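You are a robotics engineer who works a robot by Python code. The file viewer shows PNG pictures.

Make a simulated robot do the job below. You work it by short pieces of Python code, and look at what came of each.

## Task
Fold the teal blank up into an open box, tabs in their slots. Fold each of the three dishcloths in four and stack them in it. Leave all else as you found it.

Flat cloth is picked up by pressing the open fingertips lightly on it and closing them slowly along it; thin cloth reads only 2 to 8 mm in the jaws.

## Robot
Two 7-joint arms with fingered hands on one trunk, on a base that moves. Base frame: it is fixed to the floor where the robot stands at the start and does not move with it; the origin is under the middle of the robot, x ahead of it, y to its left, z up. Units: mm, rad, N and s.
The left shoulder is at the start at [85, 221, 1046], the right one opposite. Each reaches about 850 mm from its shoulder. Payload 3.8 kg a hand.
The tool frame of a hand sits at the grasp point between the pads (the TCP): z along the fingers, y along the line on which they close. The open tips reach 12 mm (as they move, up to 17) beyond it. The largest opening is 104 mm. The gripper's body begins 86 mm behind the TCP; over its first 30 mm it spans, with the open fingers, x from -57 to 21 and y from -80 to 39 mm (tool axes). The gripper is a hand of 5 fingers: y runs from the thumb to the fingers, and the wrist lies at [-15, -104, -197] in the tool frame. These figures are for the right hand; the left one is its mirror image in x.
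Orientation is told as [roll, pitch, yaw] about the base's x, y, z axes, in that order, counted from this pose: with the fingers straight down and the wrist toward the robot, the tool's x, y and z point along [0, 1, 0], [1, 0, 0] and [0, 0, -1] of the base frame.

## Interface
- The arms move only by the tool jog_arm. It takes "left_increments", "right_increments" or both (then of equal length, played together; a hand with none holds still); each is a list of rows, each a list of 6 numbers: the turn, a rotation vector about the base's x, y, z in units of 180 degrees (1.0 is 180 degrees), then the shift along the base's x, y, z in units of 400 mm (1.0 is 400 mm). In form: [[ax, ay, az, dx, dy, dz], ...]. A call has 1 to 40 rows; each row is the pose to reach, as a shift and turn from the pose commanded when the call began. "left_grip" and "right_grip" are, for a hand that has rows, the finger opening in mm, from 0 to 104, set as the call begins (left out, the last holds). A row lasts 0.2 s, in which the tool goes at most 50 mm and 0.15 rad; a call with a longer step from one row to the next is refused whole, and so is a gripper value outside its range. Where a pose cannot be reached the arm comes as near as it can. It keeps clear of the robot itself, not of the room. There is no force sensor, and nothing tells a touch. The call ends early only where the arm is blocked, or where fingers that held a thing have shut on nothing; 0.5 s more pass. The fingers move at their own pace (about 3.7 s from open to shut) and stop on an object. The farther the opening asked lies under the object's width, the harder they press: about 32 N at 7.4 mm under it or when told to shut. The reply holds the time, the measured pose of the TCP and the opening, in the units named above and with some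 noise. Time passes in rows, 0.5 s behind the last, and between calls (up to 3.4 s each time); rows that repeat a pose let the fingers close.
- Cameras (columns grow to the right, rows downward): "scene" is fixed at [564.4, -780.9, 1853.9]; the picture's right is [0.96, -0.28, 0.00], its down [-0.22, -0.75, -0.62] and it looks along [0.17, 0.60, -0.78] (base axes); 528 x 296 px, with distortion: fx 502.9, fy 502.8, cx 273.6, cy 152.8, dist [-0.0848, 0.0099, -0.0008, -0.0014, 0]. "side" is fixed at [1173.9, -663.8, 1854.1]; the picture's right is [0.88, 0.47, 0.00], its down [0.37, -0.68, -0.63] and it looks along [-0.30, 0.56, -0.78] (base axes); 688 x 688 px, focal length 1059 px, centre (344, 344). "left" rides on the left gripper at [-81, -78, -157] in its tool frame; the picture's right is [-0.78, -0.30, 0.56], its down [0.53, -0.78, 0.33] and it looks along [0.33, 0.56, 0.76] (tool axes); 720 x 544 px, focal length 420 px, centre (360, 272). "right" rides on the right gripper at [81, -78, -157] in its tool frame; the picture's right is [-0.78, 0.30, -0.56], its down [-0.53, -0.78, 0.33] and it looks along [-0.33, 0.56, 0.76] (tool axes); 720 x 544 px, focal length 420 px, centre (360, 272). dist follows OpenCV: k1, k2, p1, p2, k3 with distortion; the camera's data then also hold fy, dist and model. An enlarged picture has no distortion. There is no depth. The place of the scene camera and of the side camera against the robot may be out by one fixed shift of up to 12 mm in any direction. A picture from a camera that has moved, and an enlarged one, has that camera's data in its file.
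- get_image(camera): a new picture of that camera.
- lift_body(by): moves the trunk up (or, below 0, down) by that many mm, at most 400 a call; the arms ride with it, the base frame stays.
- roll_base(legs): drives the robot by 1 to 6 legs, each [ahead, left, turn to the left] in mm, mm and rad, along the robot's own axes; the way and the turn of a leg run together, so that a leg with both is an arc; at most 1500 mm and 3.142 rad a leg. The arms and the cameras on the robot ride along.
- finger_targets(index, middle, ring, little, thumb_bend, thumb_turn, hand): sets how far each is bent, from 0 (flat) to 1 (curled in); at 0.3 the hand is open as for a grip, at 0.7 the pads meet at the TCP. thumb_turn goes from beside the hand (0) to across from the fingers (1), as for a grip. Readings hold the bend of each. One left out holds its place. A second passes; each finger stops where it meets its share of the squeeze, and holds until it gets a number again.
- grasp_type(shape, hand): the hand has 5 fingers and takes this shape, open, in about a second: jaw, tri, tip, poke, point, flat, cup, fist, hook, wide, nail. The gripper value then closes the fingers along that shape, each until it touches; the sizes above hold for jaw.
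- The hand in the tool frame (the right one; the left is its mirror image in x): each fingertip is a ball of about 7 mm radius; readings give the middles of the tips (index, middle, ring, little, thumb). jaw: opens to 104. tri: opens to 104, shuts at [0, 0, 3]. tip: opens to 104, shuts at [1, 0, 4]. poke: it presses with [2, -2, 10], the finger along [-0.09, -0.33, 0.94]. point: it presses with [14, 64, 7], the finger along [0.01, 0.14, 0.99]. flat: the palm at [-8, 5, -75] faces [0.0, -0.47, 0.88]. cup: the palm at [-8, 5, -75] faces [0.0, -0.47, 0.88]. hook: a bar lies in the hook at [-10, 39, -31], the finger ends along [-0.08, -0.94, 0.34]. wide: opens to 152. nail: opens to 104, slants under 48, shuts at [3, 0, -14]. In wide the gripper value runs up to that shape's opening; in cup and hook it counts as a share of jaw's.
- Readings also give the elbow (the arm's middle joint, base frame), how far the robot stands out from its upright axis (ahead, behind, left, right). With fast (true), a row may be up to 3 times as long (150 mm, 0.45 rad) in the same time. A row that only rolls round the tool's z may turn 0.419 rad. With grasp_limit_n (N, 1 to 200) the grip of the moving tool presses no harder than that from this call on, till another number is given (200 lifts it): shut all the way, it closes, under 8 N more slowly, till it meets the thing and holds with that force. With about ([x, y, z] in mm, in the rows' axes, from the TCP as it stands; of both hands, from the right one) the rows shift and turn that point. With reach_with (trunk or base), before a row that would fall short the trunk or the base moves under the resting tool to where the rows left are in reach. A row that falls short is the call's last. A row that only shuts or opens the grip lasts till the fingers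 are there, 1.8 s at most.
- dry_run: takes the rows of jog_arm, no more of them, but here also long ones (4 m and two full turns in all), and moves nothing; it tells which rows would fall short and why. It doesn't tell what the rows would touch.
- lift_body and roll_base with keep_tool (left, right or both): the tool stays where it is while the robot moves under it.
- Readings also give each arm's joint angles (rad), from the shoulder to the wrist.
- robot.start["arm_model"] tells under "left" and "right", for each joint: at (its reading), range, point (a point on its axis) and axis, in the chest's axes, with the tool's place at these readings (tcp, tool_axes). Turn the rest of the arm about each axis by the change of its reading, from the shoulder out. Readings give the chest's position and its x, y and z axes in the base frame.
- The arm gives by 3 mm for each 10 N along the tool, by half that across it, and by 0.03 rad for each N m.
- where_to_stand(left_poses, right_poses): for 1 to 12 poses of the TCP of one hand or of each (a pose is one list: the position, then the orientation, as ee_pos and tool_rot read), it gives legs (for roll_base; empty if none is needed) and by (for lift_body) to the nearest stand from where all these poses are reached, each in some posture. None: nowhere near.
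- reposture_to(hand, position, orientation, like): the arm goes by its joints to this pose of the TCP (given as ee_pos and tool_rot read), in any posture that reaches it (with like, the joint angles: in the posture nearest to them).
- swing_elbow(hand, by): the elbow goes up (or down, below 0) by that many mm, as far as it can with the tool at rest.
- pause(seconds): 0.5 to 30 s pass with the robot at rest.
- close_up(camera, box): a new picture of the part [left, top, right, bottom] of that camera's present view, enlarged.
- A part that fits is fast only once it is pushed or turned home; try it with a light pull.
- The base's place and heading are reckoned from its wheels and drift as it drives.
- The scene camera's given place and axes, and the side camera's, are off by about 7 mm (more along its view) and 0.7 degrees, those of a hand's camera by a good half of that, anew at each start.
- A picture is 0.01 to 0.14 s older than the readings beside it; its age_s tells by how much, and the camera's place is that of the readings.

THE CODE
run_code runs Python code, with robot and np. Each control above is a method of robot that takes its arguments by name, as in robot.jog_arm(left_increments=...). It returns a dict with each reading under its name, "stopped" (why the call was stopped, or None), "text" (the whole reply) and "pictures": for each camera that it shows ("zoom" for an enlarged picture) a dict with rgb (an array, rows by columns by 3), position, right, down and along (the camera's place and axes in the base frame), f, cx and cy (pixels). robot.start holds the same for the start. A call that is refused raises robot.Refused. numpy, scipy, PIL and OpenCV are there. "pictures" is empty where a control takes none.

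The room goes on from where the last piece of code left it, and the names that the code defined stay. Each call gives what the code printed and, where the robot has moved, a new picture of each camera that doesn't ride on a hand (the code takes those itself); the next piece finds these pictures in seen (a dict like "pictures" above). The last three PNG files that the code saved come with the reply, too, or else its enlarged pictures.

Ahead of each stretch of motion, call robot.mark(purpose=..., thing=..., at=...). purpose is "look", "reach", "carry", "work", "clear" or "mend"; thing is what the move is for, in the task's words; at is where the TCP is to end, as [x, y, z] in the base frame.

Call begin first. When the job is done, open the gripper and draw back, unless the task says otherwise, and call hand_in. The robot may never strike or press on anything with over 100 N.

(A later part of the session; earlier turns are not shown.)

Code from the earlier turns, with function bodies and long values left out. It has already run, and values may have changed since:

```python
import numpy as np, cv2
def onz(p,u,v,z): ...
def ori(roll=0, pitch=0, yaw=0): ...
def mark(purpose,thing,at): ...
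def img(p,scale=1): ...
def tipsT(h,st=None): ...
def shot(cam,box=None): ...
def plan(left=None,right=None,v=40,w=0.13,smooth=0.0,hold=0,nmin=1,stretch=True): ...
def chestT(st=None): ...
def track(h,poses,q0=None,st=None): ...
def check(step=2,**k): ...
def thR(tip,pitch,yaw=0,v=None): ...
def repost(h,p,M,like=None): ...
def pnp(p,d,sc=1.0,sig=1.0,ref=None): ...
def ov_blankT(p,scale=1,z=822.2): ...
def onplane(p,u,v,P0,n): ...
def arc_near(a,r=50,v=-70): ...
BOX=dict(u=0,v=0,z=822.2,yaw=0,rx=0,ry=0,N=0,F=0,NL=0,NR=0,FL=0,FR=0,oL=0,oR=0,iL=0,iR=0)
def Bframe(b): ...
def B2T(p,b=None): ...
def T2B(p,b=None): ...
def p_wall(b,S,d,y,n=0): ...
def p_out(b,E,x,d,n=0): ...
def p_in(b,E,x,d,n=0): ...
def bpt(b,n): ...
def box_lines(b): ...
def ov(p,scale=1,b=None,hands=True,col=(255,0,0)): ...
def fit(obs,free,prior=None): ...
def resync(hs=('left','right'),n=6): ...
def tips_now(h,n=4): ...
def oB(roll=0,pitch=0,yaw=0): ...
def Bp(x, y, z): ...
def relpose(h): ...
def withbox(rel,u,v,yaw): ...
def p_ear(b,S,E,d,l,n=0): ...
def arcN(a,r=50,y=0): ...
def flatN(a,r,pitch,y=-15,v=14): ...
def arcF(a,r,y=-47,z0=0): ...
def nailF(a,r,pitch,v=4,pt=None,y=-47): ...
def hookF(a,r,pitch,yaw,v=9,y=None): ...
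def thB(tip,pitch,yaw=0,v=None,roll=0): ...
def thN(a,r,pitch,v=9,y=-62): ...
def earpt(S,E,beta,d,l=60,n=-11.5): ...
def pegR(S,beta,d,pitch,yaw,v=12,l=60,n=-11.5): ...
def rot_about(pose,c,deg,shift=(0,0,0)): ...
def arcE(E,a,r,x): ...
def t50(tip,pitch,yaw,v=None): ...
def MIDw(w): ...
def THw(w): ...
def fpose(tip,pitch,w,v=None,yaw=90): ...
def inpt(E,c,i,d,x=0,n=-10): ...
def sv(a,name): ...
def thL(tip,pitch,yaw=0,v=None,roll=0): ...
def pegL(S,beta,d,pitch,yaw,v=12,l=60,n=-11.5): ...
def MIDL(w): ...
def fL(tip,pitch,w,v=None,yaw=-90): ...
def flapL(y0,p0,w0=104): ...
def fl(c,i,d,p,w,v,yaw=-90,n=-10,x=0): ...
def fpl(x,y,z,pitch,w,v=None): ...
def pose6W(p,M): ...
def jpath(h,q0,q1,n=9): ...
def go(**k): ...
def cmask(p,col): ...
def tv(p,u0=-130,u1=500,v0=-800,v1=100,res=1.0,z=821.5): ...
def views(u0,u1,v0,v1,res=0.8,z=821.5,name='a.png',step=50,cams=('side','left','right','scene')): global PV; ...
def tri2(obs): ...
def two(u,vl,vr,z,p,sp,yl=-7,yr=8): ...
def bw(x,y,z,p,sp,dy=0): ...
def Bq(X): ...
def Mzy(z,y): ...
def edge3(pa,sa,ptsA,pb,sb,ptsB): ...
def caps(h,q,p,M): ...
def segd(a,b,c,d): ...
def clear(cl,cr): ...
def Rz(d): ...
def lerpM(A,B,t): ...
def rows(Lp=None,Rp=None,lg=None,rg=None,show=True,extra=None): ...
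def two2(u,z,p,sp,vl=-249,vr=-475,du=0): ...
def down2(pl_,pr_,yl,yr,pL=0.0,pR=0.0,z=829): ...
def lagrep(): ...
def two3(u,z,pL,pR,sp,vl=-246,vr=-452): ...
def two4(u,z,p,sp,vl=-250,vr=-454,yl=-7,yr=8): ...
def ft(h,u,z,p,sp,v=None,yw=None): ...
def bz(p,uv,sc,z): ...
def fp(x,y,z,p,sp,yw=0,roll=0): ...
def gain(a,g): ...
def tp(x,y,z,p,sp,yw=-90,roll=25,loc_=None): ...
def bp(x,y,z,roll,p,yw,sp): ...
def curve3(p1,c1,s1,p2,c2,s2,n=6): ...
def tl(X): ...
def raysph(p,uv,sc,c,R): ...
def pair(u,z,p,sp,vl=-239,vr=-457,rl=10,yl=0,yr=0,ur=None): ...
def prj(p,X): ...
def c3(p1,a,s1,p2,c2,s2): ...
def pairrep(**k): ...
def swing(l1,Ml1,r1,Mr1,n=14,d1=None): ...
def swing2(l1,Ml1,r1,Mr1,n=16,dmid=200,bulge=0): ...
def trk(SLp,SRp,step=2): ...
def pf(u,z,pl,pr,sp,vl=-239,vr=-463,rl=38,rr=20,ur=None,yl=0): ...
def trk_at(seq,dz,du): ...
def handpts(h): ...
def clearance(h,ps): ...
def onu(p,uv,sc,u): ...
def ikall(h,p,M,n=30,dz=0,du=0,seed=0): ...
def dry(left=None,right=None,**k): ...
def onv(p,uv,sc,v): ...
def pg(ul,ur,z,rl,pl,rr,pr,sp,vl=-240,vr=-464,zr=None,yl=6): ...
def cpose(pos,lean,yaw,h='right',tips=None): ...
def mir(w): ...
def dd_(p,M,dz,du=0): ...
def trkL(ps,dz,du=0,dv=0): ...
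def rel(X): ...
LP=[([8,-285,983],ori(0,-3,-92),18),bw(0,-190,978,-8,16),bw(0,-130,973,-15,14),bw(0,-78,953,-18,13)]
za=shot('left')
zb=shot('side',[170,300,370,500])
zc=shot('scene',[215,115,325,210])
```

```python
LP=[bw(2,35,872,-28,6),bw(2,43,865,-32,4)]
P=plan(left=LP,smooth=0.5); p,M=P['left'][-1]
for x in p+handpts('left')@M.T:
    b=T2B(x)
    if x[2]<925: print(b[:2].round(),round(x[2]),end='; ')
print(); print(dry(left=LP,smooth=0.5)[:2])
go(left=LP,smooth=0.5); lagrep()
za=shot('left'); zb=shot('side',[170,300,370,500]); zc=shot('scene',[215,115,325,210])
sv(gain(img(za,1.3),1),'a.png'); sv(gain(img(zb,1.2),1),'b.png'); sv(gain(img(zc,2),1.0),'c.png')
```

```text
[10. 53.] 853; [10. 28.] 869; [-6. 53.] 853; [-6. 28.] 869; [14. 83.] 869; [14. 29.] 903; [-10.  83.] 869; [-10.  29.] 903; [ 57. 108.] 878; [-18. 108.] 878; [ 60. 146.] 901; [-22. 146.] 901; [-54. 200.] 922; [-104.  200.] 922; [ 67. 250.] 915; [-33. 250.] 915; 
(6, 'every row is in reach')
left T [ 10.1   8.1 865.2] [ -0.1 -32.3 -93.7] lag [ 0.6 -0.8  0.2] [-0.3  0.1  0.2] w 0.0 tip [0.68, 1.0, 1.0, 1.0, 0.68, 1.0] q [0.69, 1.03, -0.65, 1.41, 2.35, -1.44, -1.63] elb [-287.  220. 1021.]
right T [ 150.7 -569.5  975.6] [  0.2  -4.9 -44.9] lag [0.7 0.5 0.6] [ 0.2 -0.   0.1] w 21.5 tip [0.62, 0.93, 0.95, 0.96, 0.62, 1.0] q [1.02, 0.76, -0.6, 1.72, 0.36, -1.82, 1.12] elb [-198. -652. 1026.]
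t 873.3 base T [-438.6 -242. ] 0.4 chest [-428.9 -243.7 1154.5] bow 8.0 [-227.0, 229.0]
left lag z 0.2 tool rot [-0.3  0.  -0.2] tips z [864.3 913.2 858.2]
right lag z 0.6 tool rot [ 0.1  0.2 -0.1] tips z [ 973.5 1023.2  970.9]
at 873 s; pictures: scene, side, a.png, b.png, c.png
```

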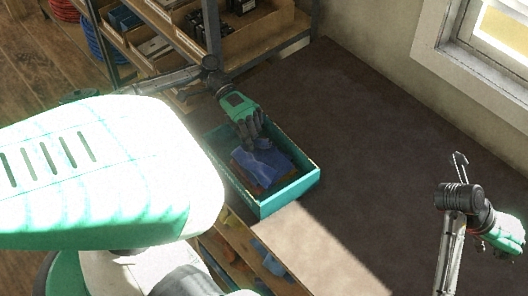

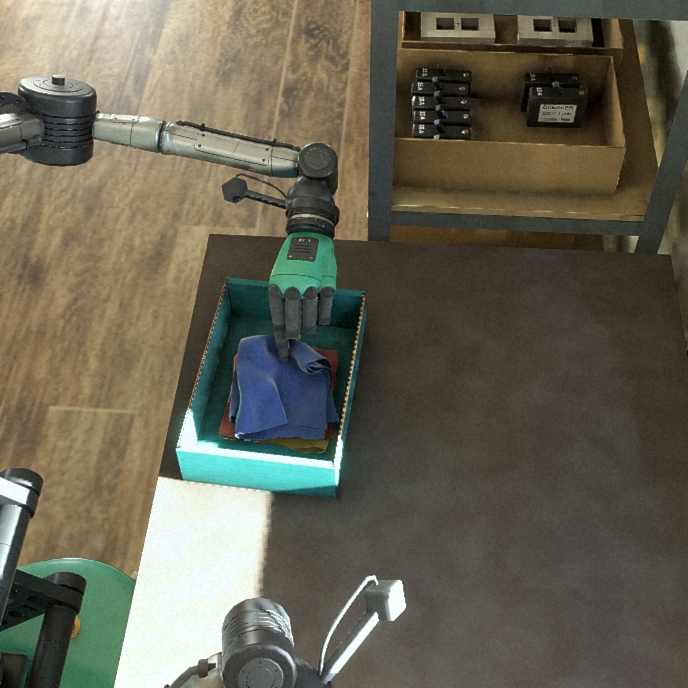

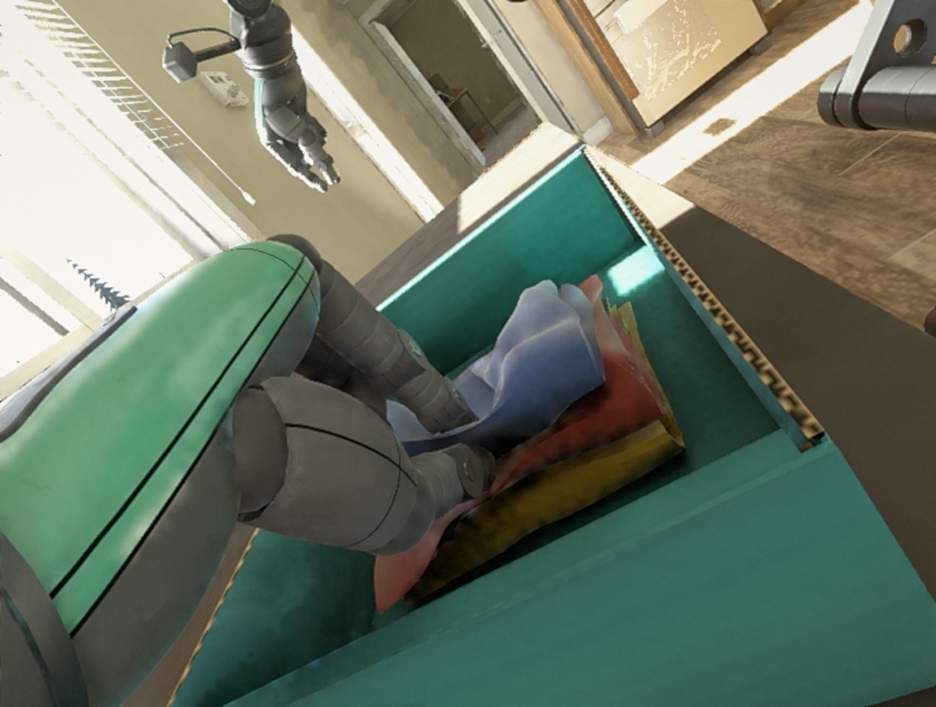

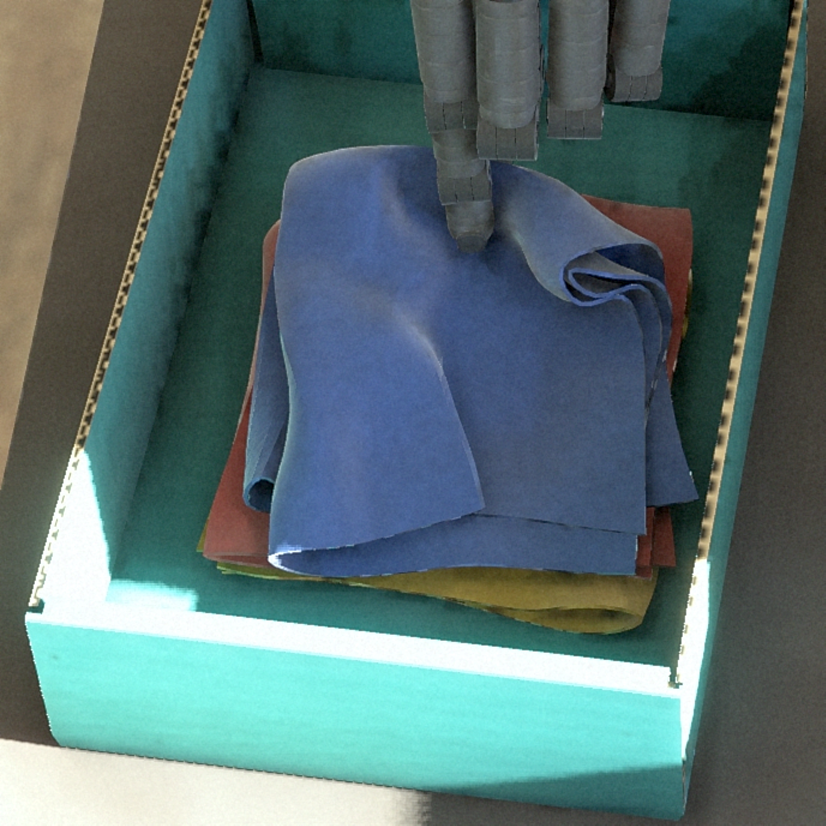

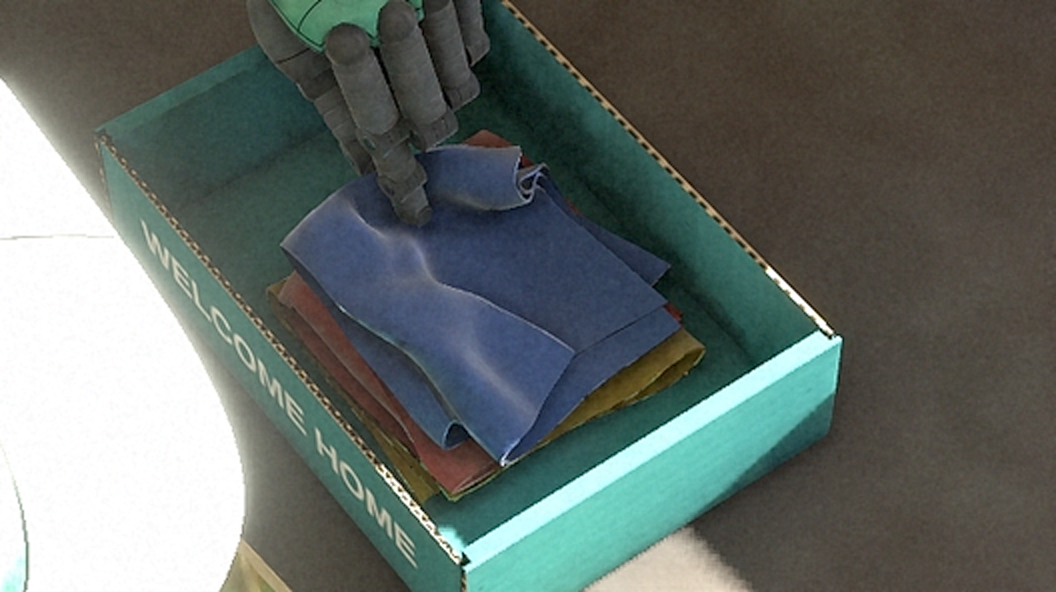

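```python
mark('clear','blue dishcloth',B2T(np.array([-10,30,0.]))+np.array([0,0,995]))
try: go(left=[bw(2,43,868,-29,1.2),bw(2,44,873,-24,2),bw(2,51,890,-15,7),bw(2,56,920,-8,14),bw(-10,40,995,-4,25)],lg=34,smooth=0.4)
except Exception as e: print(e)
za=shot('left'); zb=shot('side',[170,300,370,500]); zc=shot('scene',[215,115,325,210])
sv(gain(img(za,1.3),1),'a.png'); sv(gain(img(zb,1.2),1),'b.png'); sv(gain(img(zc,2),1.0),'c.png')
```

```text
left T [ -2.2   6.6 995.6] [ -0.   -4.1 -93.8] lag [ 0.4 -0.2  0.6] [-0.1  0.   0.1] w 37.8 tip [0.56, 0.93, 0.95, 0.96, 0.55, 1.0] q [1.07, 1.14, -0.69, 1.78, 2.02, -1.56, -1.04] elb [-268.  236. 1085.]
right T [ 150.7 -569.5  975.6] [  0.1  -4.9 -44.9] lag [0.7 0.5 0.6] [0.1 0.1 0.1] w 21.5 tip [0.62, 0.93, 0.95, 0.96, 0.62, 1.0] q [1.02, 0.76, -0.6, 1.72, 0.36, -1.81, 1.12] elb [-198. -652. 1027.]
t 876.4 base T [-438.7 -242.1] 0.4 chest [-429.1 -243.7 1154.9] bow 7.9 [-227.0, 229.0]
at 876 s; pictures: scene, side, a.png, b.png, c.png
```

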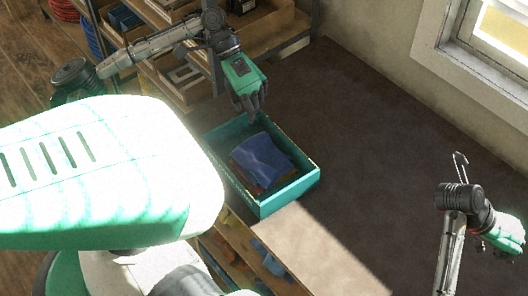

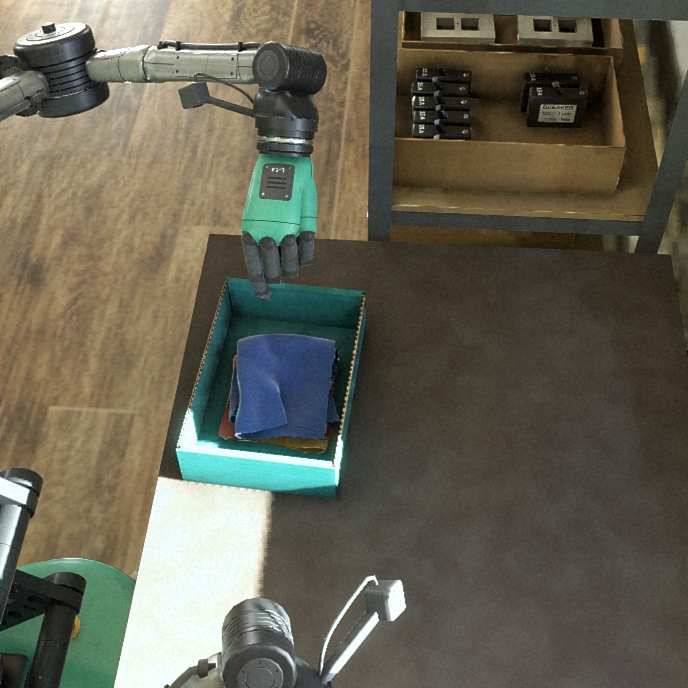

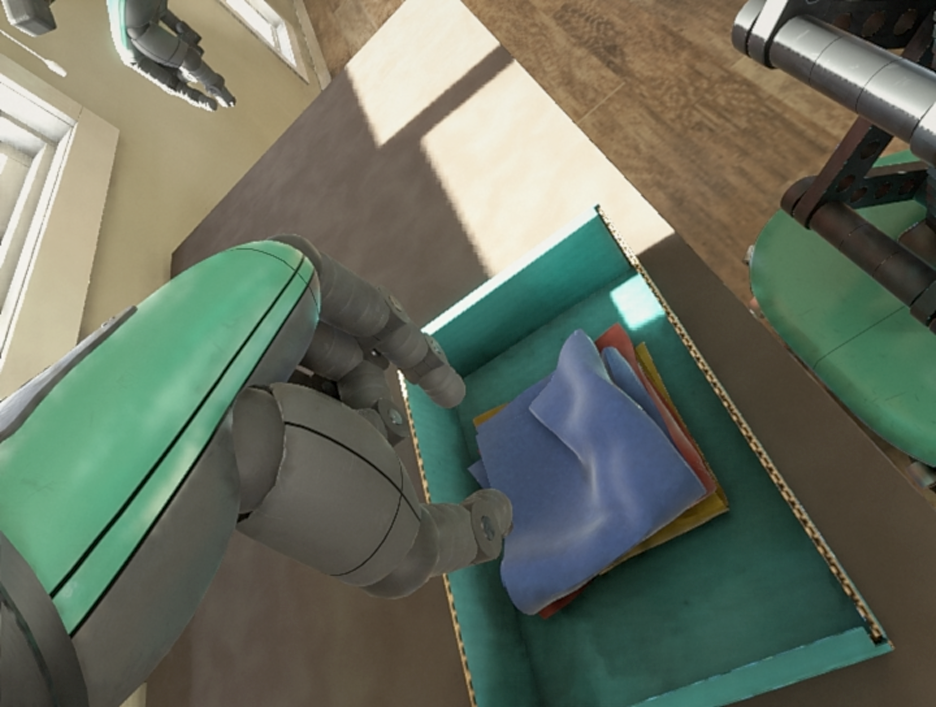

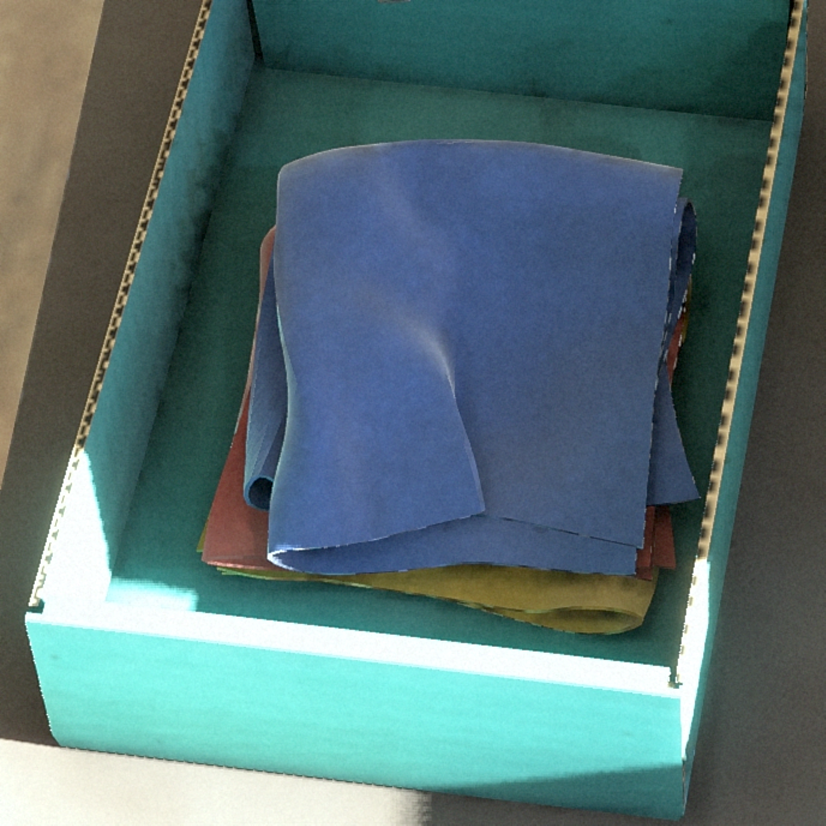

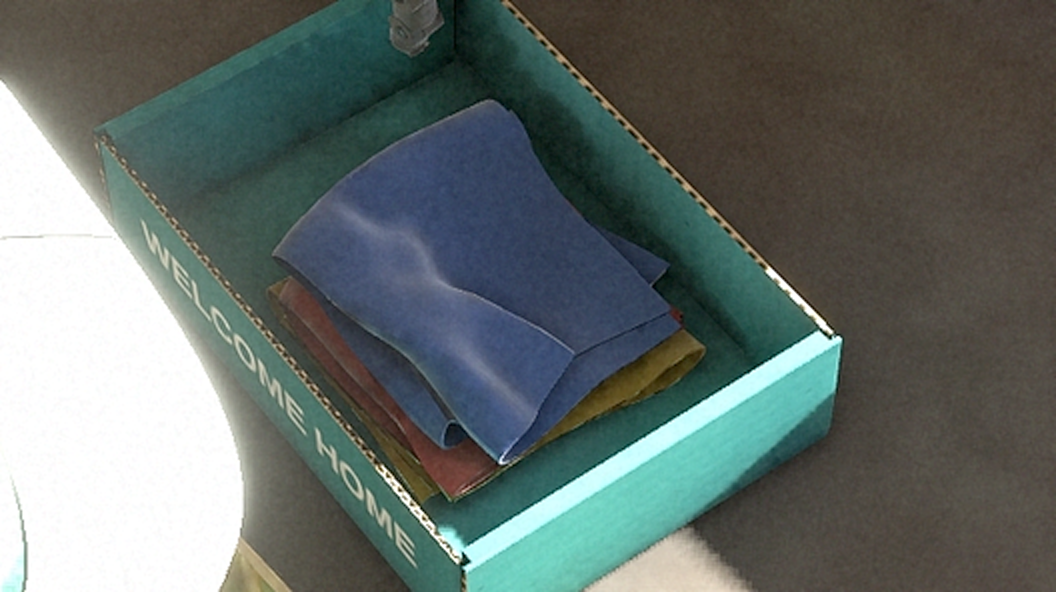

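```python
zb=shot('side',[215,325,355,465]); zc=shot('scene',[222,125,305,200]); za=shot('left',[330,230,590,490])
sv(gain(img(za,1.5),1.3),'a.png'); sv(gain(img(zb,1.4),1.4),'b.png'); sv(gain(img(zc,2.4),1.4),'c.png')
```

```text
at 876 s; pictures: a.png, b.png, c.png
```

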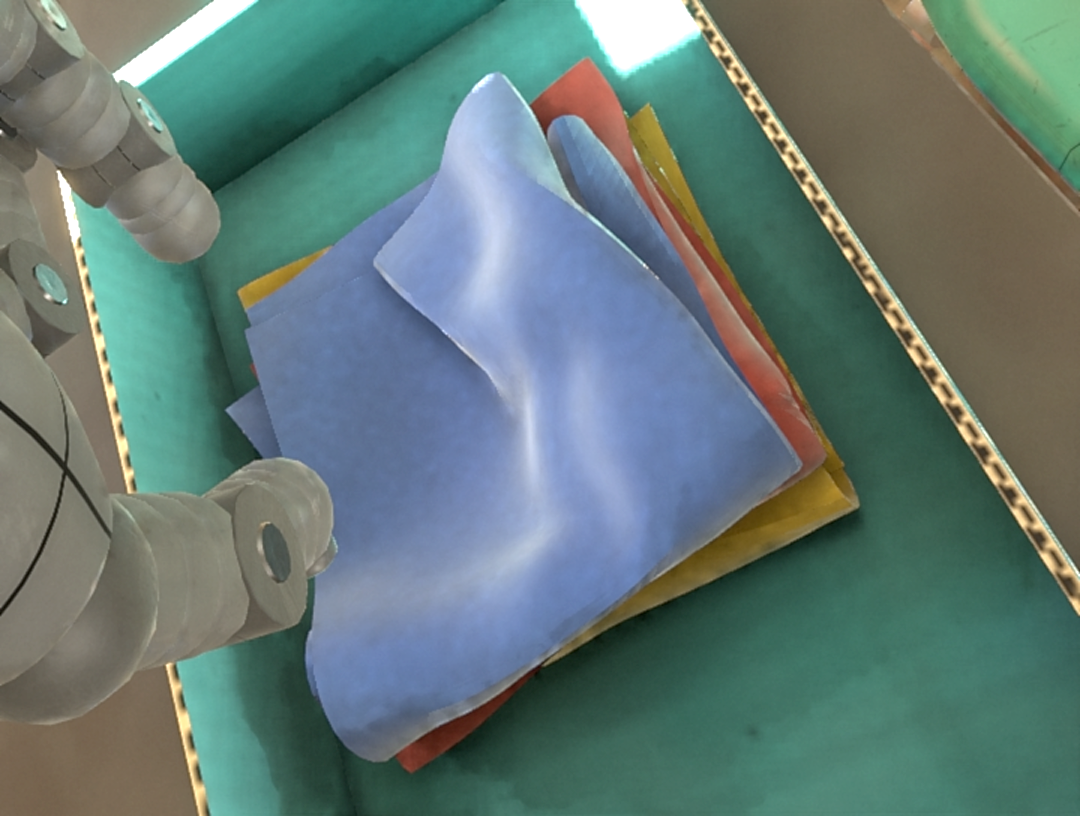

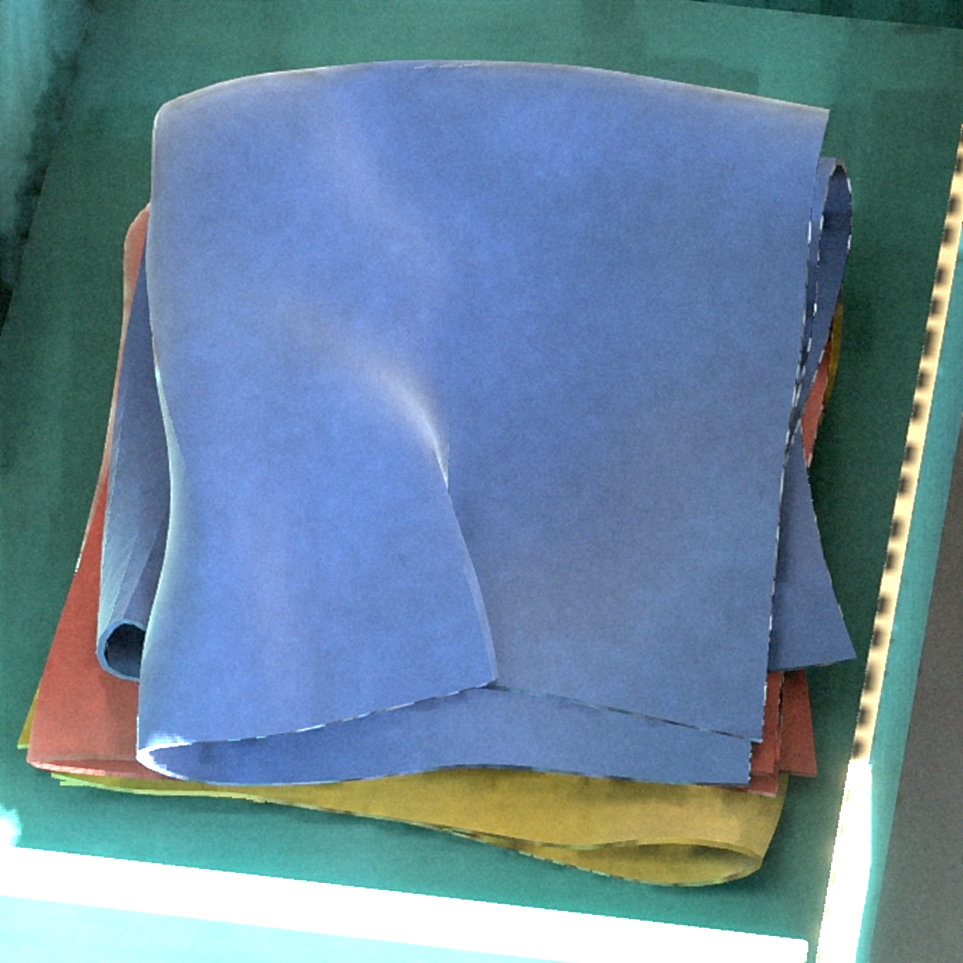

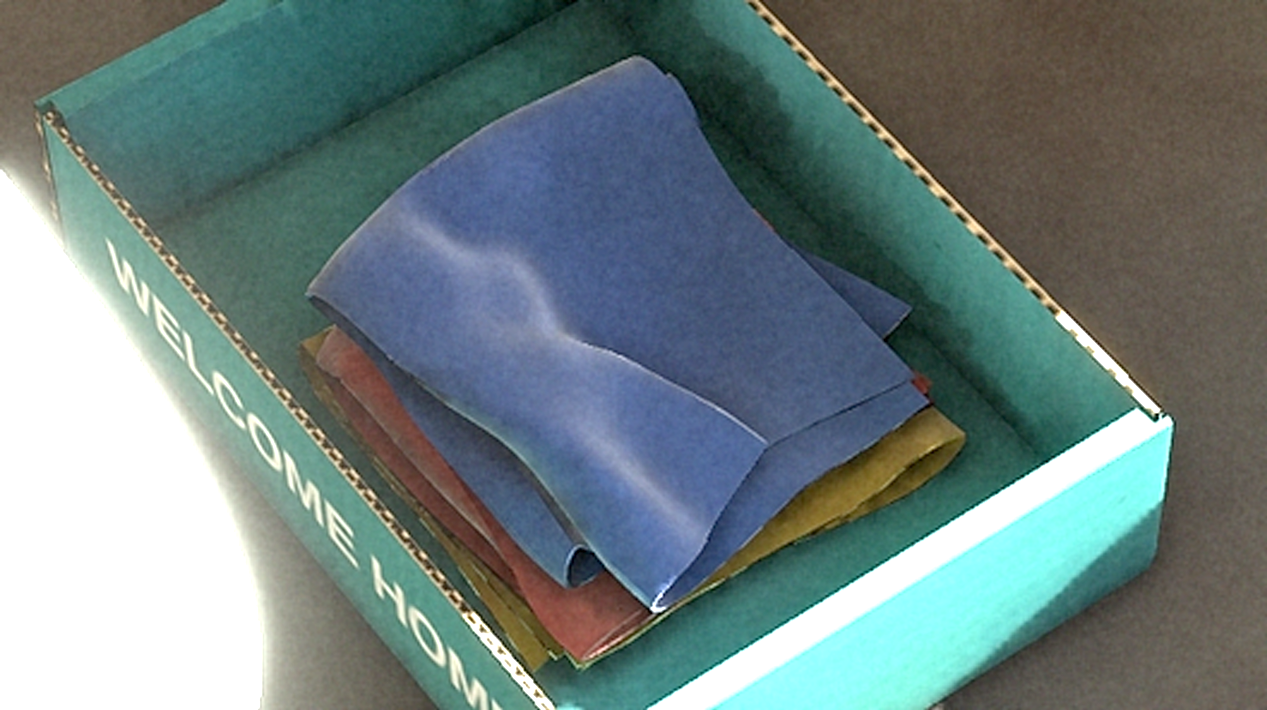

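```python
def rep(nm,obs):
    X,e=tri2(obs); print(nm,T2B(X)[:2].round(),X[2],e); return X
rep('top corner',[(zb,(762,741),1.4),(zc,(915,378),2.4),(za,(246,330),1.5)])
rep('2nd corner',[(zb,(749,781),1.4),(zc,(930,401),2.4),(za,(247,311),1.5)])
rep('lower corner',[(zb,(856,657),1.4),(zc,(910,307),2.4),(za,(226,410),1.5)])
rep('pleat end',[(zb,(496,682),1.4),(zc,(768,443),2.4),(za,(375,263),1.5)])
rep('upper tube end',[(zb,(138,756),1.4),(zc,(655,609),2.4),(za,(500,74),1.5)])
rep('lower tube end',[(zb,(102,645),1.4),(zc,(568,565),2.4),(za,(575,118),1.5)])
rep('near crest',[(zb,(157,118),1.4),(zc,(308,293),2.4),(za,(802,466),1.5)])
rep('far crest',[(zb,(829,110),1.4),(zc,(640,57),2.4),(za,(360,755),1.5)])
rep('red far tail',[(zb,(816,775),1.4),(zc,(932,383),2.4)])
rep('red near tail',[(zb,(28,765),1.4),(zc,(582,662),2.4),(za,(588,60),1.5)])
rep('yellow far tail',[(zb,(762,860),1.4),(zc,(965,435),2.4),(za,(238,292),1.5)])
rep('yellow near crest',[(zc,(302,343),2.4),(za,(858,505),1.5)])
```

```text
top corner [ 63. -55.] 840.2 [0.3, 0.7, 1.0]
2nd corner [ 62. -62.] 838.0 [0.2, 1.1, 1.1]
lower corner [ 77. -36.] 840.3 [0.1, 0.7, 0.7]
pleat end [ 18. -50.] 842.8 [0.2, 1.2, 1.1]
upper tube end [-38. -77.] 848.3 [0.4, 0.9, 0.8]
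lower tube end [-49. -53.] 847.3 [0.8, 2.0, 1.7]
near crest [-58.  51.] 859.5 [2.1, 1.8, 1.0]
far crest [59. 66.] 859.6 [1.1, 2.7, 1.9]
red far tail [ 72. -52.] 828.4 [0.3, 0.3]
red near tail [-59. -73.] 837.1 [0.3, 1.2, 1.0]
yellow far tail [ 66. -73.] 832.0 [0.1, 0.9, 0.9]
yellow near crest [-59.  57.] 833.8 [1.9, 1.9]
at 876 s; pictures: none, as the robot has not moved
```

```python
def line_at_x(p,poly,sc,x):
    # for each outline pixel: ray in box frame; returns (y,z,dy,dz) of rays passing x near z=858
    out=[]
    pts=np.array(poly,float); tt=np.linspace(0,len(pts)-1,200); U=np.interp(tt,np.arange(len(pts)),pts[:,0]); V=np.interp(tt,np.arange(len(pts)),pts[:,1])
    res_=[]
    for z in (850,860,870):
        Q=np.array([T2B(onz(p,u/sc,v/sc,z))[:2] for u,v in zip(U,V)]); i=np.argmin(np.abs(Q[:,0]-x)); res_.append(round(float(Q[i,1]),1))
    return res_
sideO=[(165,103),(220,82),(300,68),(400,61),(500,62),(600,69),(700,85),(829,110)]
sceneO=[(315,278),(360,225),(420,173),(480,130),(560,88),(635,56)]
leftO=[(802,470),(740,520),(680,560),(620,603),(540,660),(460,705),(390,760)]
for x in (-40,-25,0,25,42,52):
    print(x,'side',line_at_x(zb,sideO,1.4,x),'scene',line_at_x(zc,sceneO,2.4,x),'left',line_at_x(za,leftO,1.5,x))
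print(T2B(za['position']),za['position'],T2B(zb['position']),zb['position'])
```

```text
-40 side [71.5, 62.8, 53.9] scene [64.8, 59.4, 53.7] left [54.1, 57.0, 59.9]
-25 side [75.0, 66.6, 58.0] scene [70.1, 64.0, 57.9] left [56.2, 59.1, 62.1]
0 side [78.1, 69.9, 61.7] scene [75.2, 68.7, 62.2] left [60.3, 63.3, 66.3]
25 side [77.8, 69.8, 61.9] scene [76.9, 69.7, 62.5] left [63.3, 65.9, 68.5]
42 side [76.2, 68.2, 60.3] scene [76.4, 68.7, 61.1] left [65.5, 68.8, 72.0]
52 side [75.0, 67.0, 59.1] scene [75.1, 67.5, 59.8] left [67.6, 70.4, 72.6]
[-91.8 132.3 321.1] [ -77.9  104.5 1143.3] [ 191.6 -736.6 1033.1] [ 145.  -781.8 1855.3]
at 876 s; pictures: none, as the robot has not moved
```

```python
def bq(x,y,z,sp,p=2.5,yaw=0):
    q=B2T(np.array([x,y,0.])); return ([q[0],q[1],z],ori(0,p,BOX['yaw']+yaw),sp)
LP=[bq(8,36,915,14,yaw=-8),bq(10,35,890,10)]
LP2=[bq(10,35,869,6),bq(10,56,869,4),bq(10,56,900,10)]
check(step=3,left=LP+LP2,smooth=0.4); t=dry(left=LP+LP2,smooth=0.4); print(t[:2])
if 'every' in t[1]:
    mark('mend','blue dishcloth fold',LP2[1][0])
    go(left=LP,smooth=0.4,lg=58)
    T_=tipsT('left')[[0,4]]; print([T2B(x)[:2].round(1) for x in T_],T_[:,2])
    za=shot('left'); zb=shot('side',[170,300,370,500]); zc=shot('scene',[215,115,325,210])
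    sv(gain(img(za,1.3),1),'a.png'); sv(gain(img(zb,1.2),1.2),'b.png'); sv(gain(img(zc,2),1.2),'c.png')
```

```text
left
  0 [ -1.   6. 988.] [1.04, 1.19, -0.69, 1.82, 1.99, -1.47, -0.95] err 0.0 elb [-283.  248. 1088.] d 427
  3 [  4.   5. 967.] [0.96, 1.32, -0.71, 1.98, 1.85, -1.19, -0.6] err 0.0 elb [-314.  262. 1103.] d 390
  6 [  8.   4. 945.] [0.92, 1.39, -0.76, 2.12, 1.56, -1.03, -0.1] err 0.0 elb [-329.  268. 1113.] d 356
  9 [ 13.   2. 924.] [0.9, 1.35, -0.8, 2.22, 1.17, -1.09, 0.47] err 0.0 elb [-324.  265. 1103.] d 331
  12 [ 16.   1. 898.] [0.87, 1.28, -0.84, 2.24, 0.92, -1.21, 0.82] err 0.0 elb [-311.  258. 1084.] d 324
  15 [ 17.   0. 878.] [0.84, 1.26, -0.87, 2.23, 0.84, -1.2, 0.88] err 0.0 elb [-310.  255. 1076.] d 327
  18 [ 17.   6. 869.] [0.82, 1.27, -0.88, 2.22, 0.83, -1.16, 0.88] err 0.0 elb [-314.  257. 1077.] d 330
  21 [ 18.  18. 869.] [0.81, 1.31, -0.87, 2.21, 0.86, -1.13, 0.86] err 0.0 elb [-320.  260. 1084.] d 333
  24 [ 18.  21. 890.] [0.84, 1.32, -0.84, 2.22, 0.92, -1.16, 0.84] err 0.0 elb [-322.  262. 1092.] d 329
  25 [ 18.  21. 900.] [0.86, 1.33, -0.83, 2.23, 0.94, -1.18, 0.83] err 0.0 elb [-321.  263. 1094.] d 327
(26, 'every row is in reach')
left T [ 17.4  -0.4 890.1] [-0.3  2.5 -3.8] lag [ 0.5 -0.8  0.1] [-0.3  0.   0.1] w 56.0 tip [0.48, 0.93, 0.95, 0.96, 0.5, 1.0] q [0.88, 1.26, -0.88, 2.25, 0.87, -1.22, 0.89] elb [-306.  250. 1082.]
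right T [ 150.7 -569.5  975.7] [  0.2  -4.9 -44.9] lag [0.7 0.5 0.7] [ 0.2 -0.   0.1] w 21.5 tip [0.62, 0.93, 0.95, 0.96, 0.62, 1.0] q [1.02, 0.76, -0.6, 1.72, 0.36, -1.81, 1.13] elb [-199. -651. 1027.]
t 879.7 base T [-438.6 -242. ] 0.4 chest [-429.2 -243.7 1155.5] bow 7.9 [-227.0, 229.0]
[array([45.5, 33.6]), array([-27.6,  34.5])] [884.6 890. ]
at 880 s; pictures: scene, side, a.png, b.png, c.png
```

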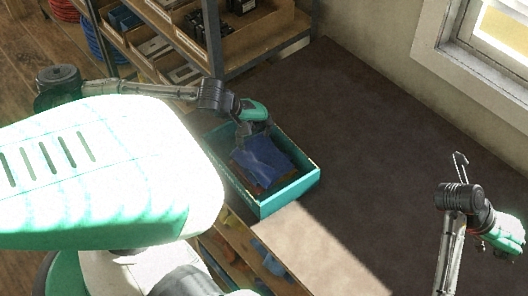

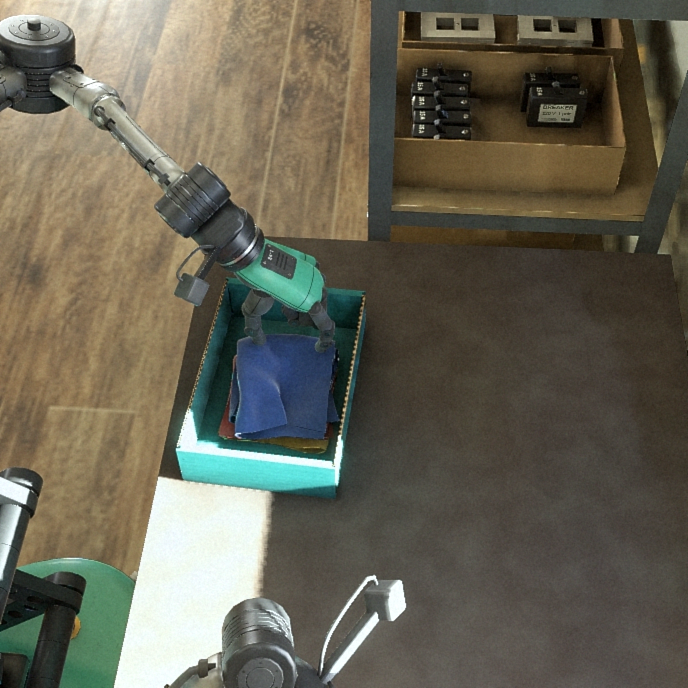

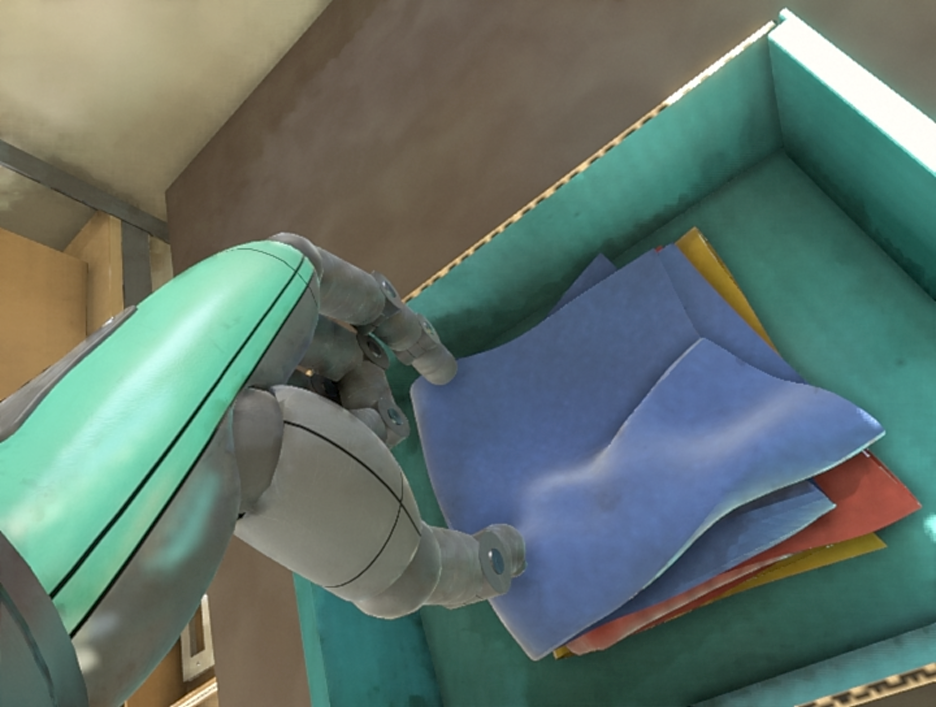

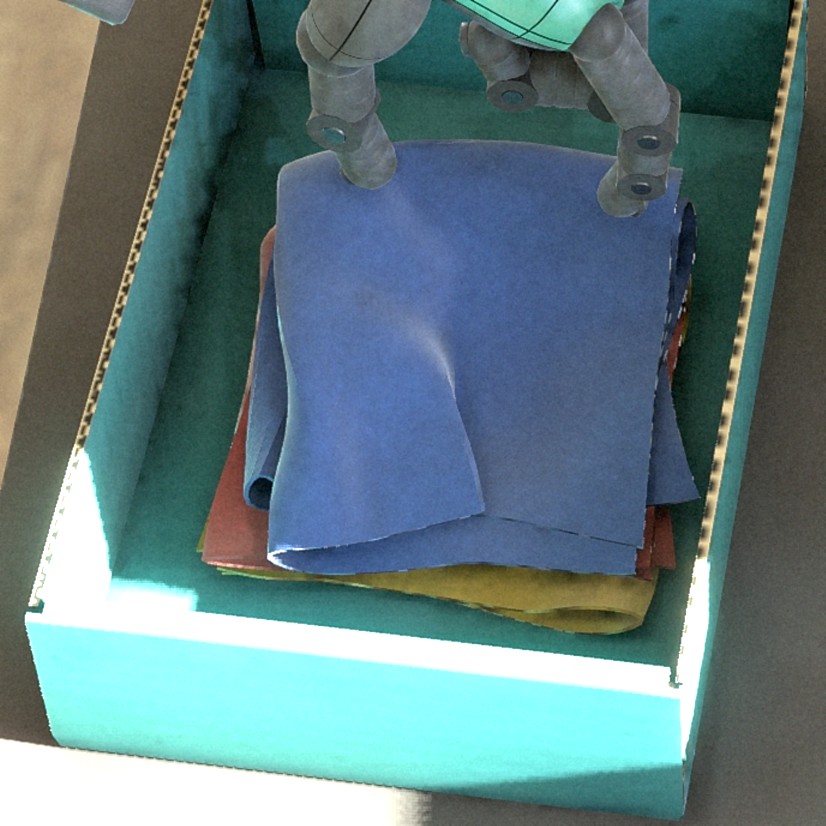

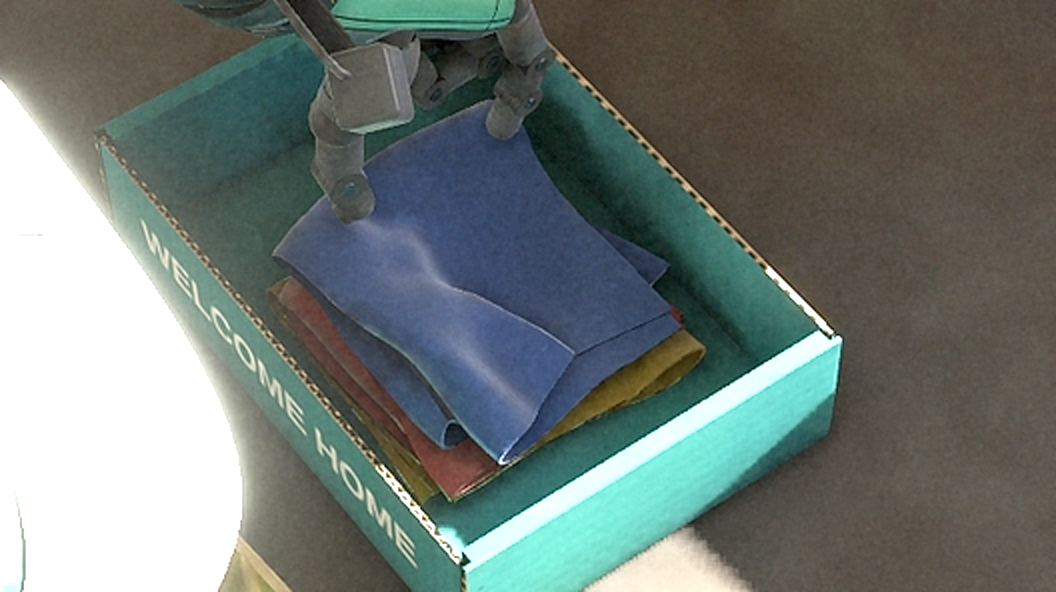

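```python
zb0=shot('side',[215,325,355,465])
go(left=[bq(10,38,868,6)])
T_=tipsT('left')[[0,4]]; print([T2B(x)[:2].round(1) for x in T_],T_[:,2])
za=shot('left',[280,200,700,520]); zb=shot('side',[215,325,355,465]); zc=shot('scene',[222,125,305,200])
sv(gain(img(za,1.5),1.3),'a.png'); sv(gain(np.hstack([img(zb0,1.2),img(zb,1.2)]),1.4),'b.png'); sv(gain(img(zc,2.4),1.4),'c.png')
```

```text
left T [ 17.7   2.8 868.6] [-0.2  2.5 -3.9] lag [ 0.5 -0.6  0.6] [-0.2  0.   0.1] w 56.0 tip [0.48, 0.93, 0.95, 0.96, 0.5, 1.0] q [0.83, 1.26, -0.9, 2.23, 0.82, -1.17, 0.9] elb [-309.  249. 1077.]
right T [ 150.6 -569.5  975.7] [  0.2  -4.9 -44.9] lag [0.6 0.5 0.7] [ 0.2 -0.   0.1] w 21.5 tip [0.62, 0.93, 0.95, 0.96, 0.62, 1.0] q [1.02, 0.76, -0.6, 1.72, 0.36, -1.81, 1.13] elb [-199. -651. 1027.]
t 880.9 base T [-438.6 -242. ] 0.4 chest [-429.3 -243.7 1155.5] bow 7.9 [-227.0, 229.0]
[array([45.5, 36.7]), array([-27.6,  37.8])] [863.1 868.5]
at 881 s; pictures: scene, side, a.png, b.png, c.png
```

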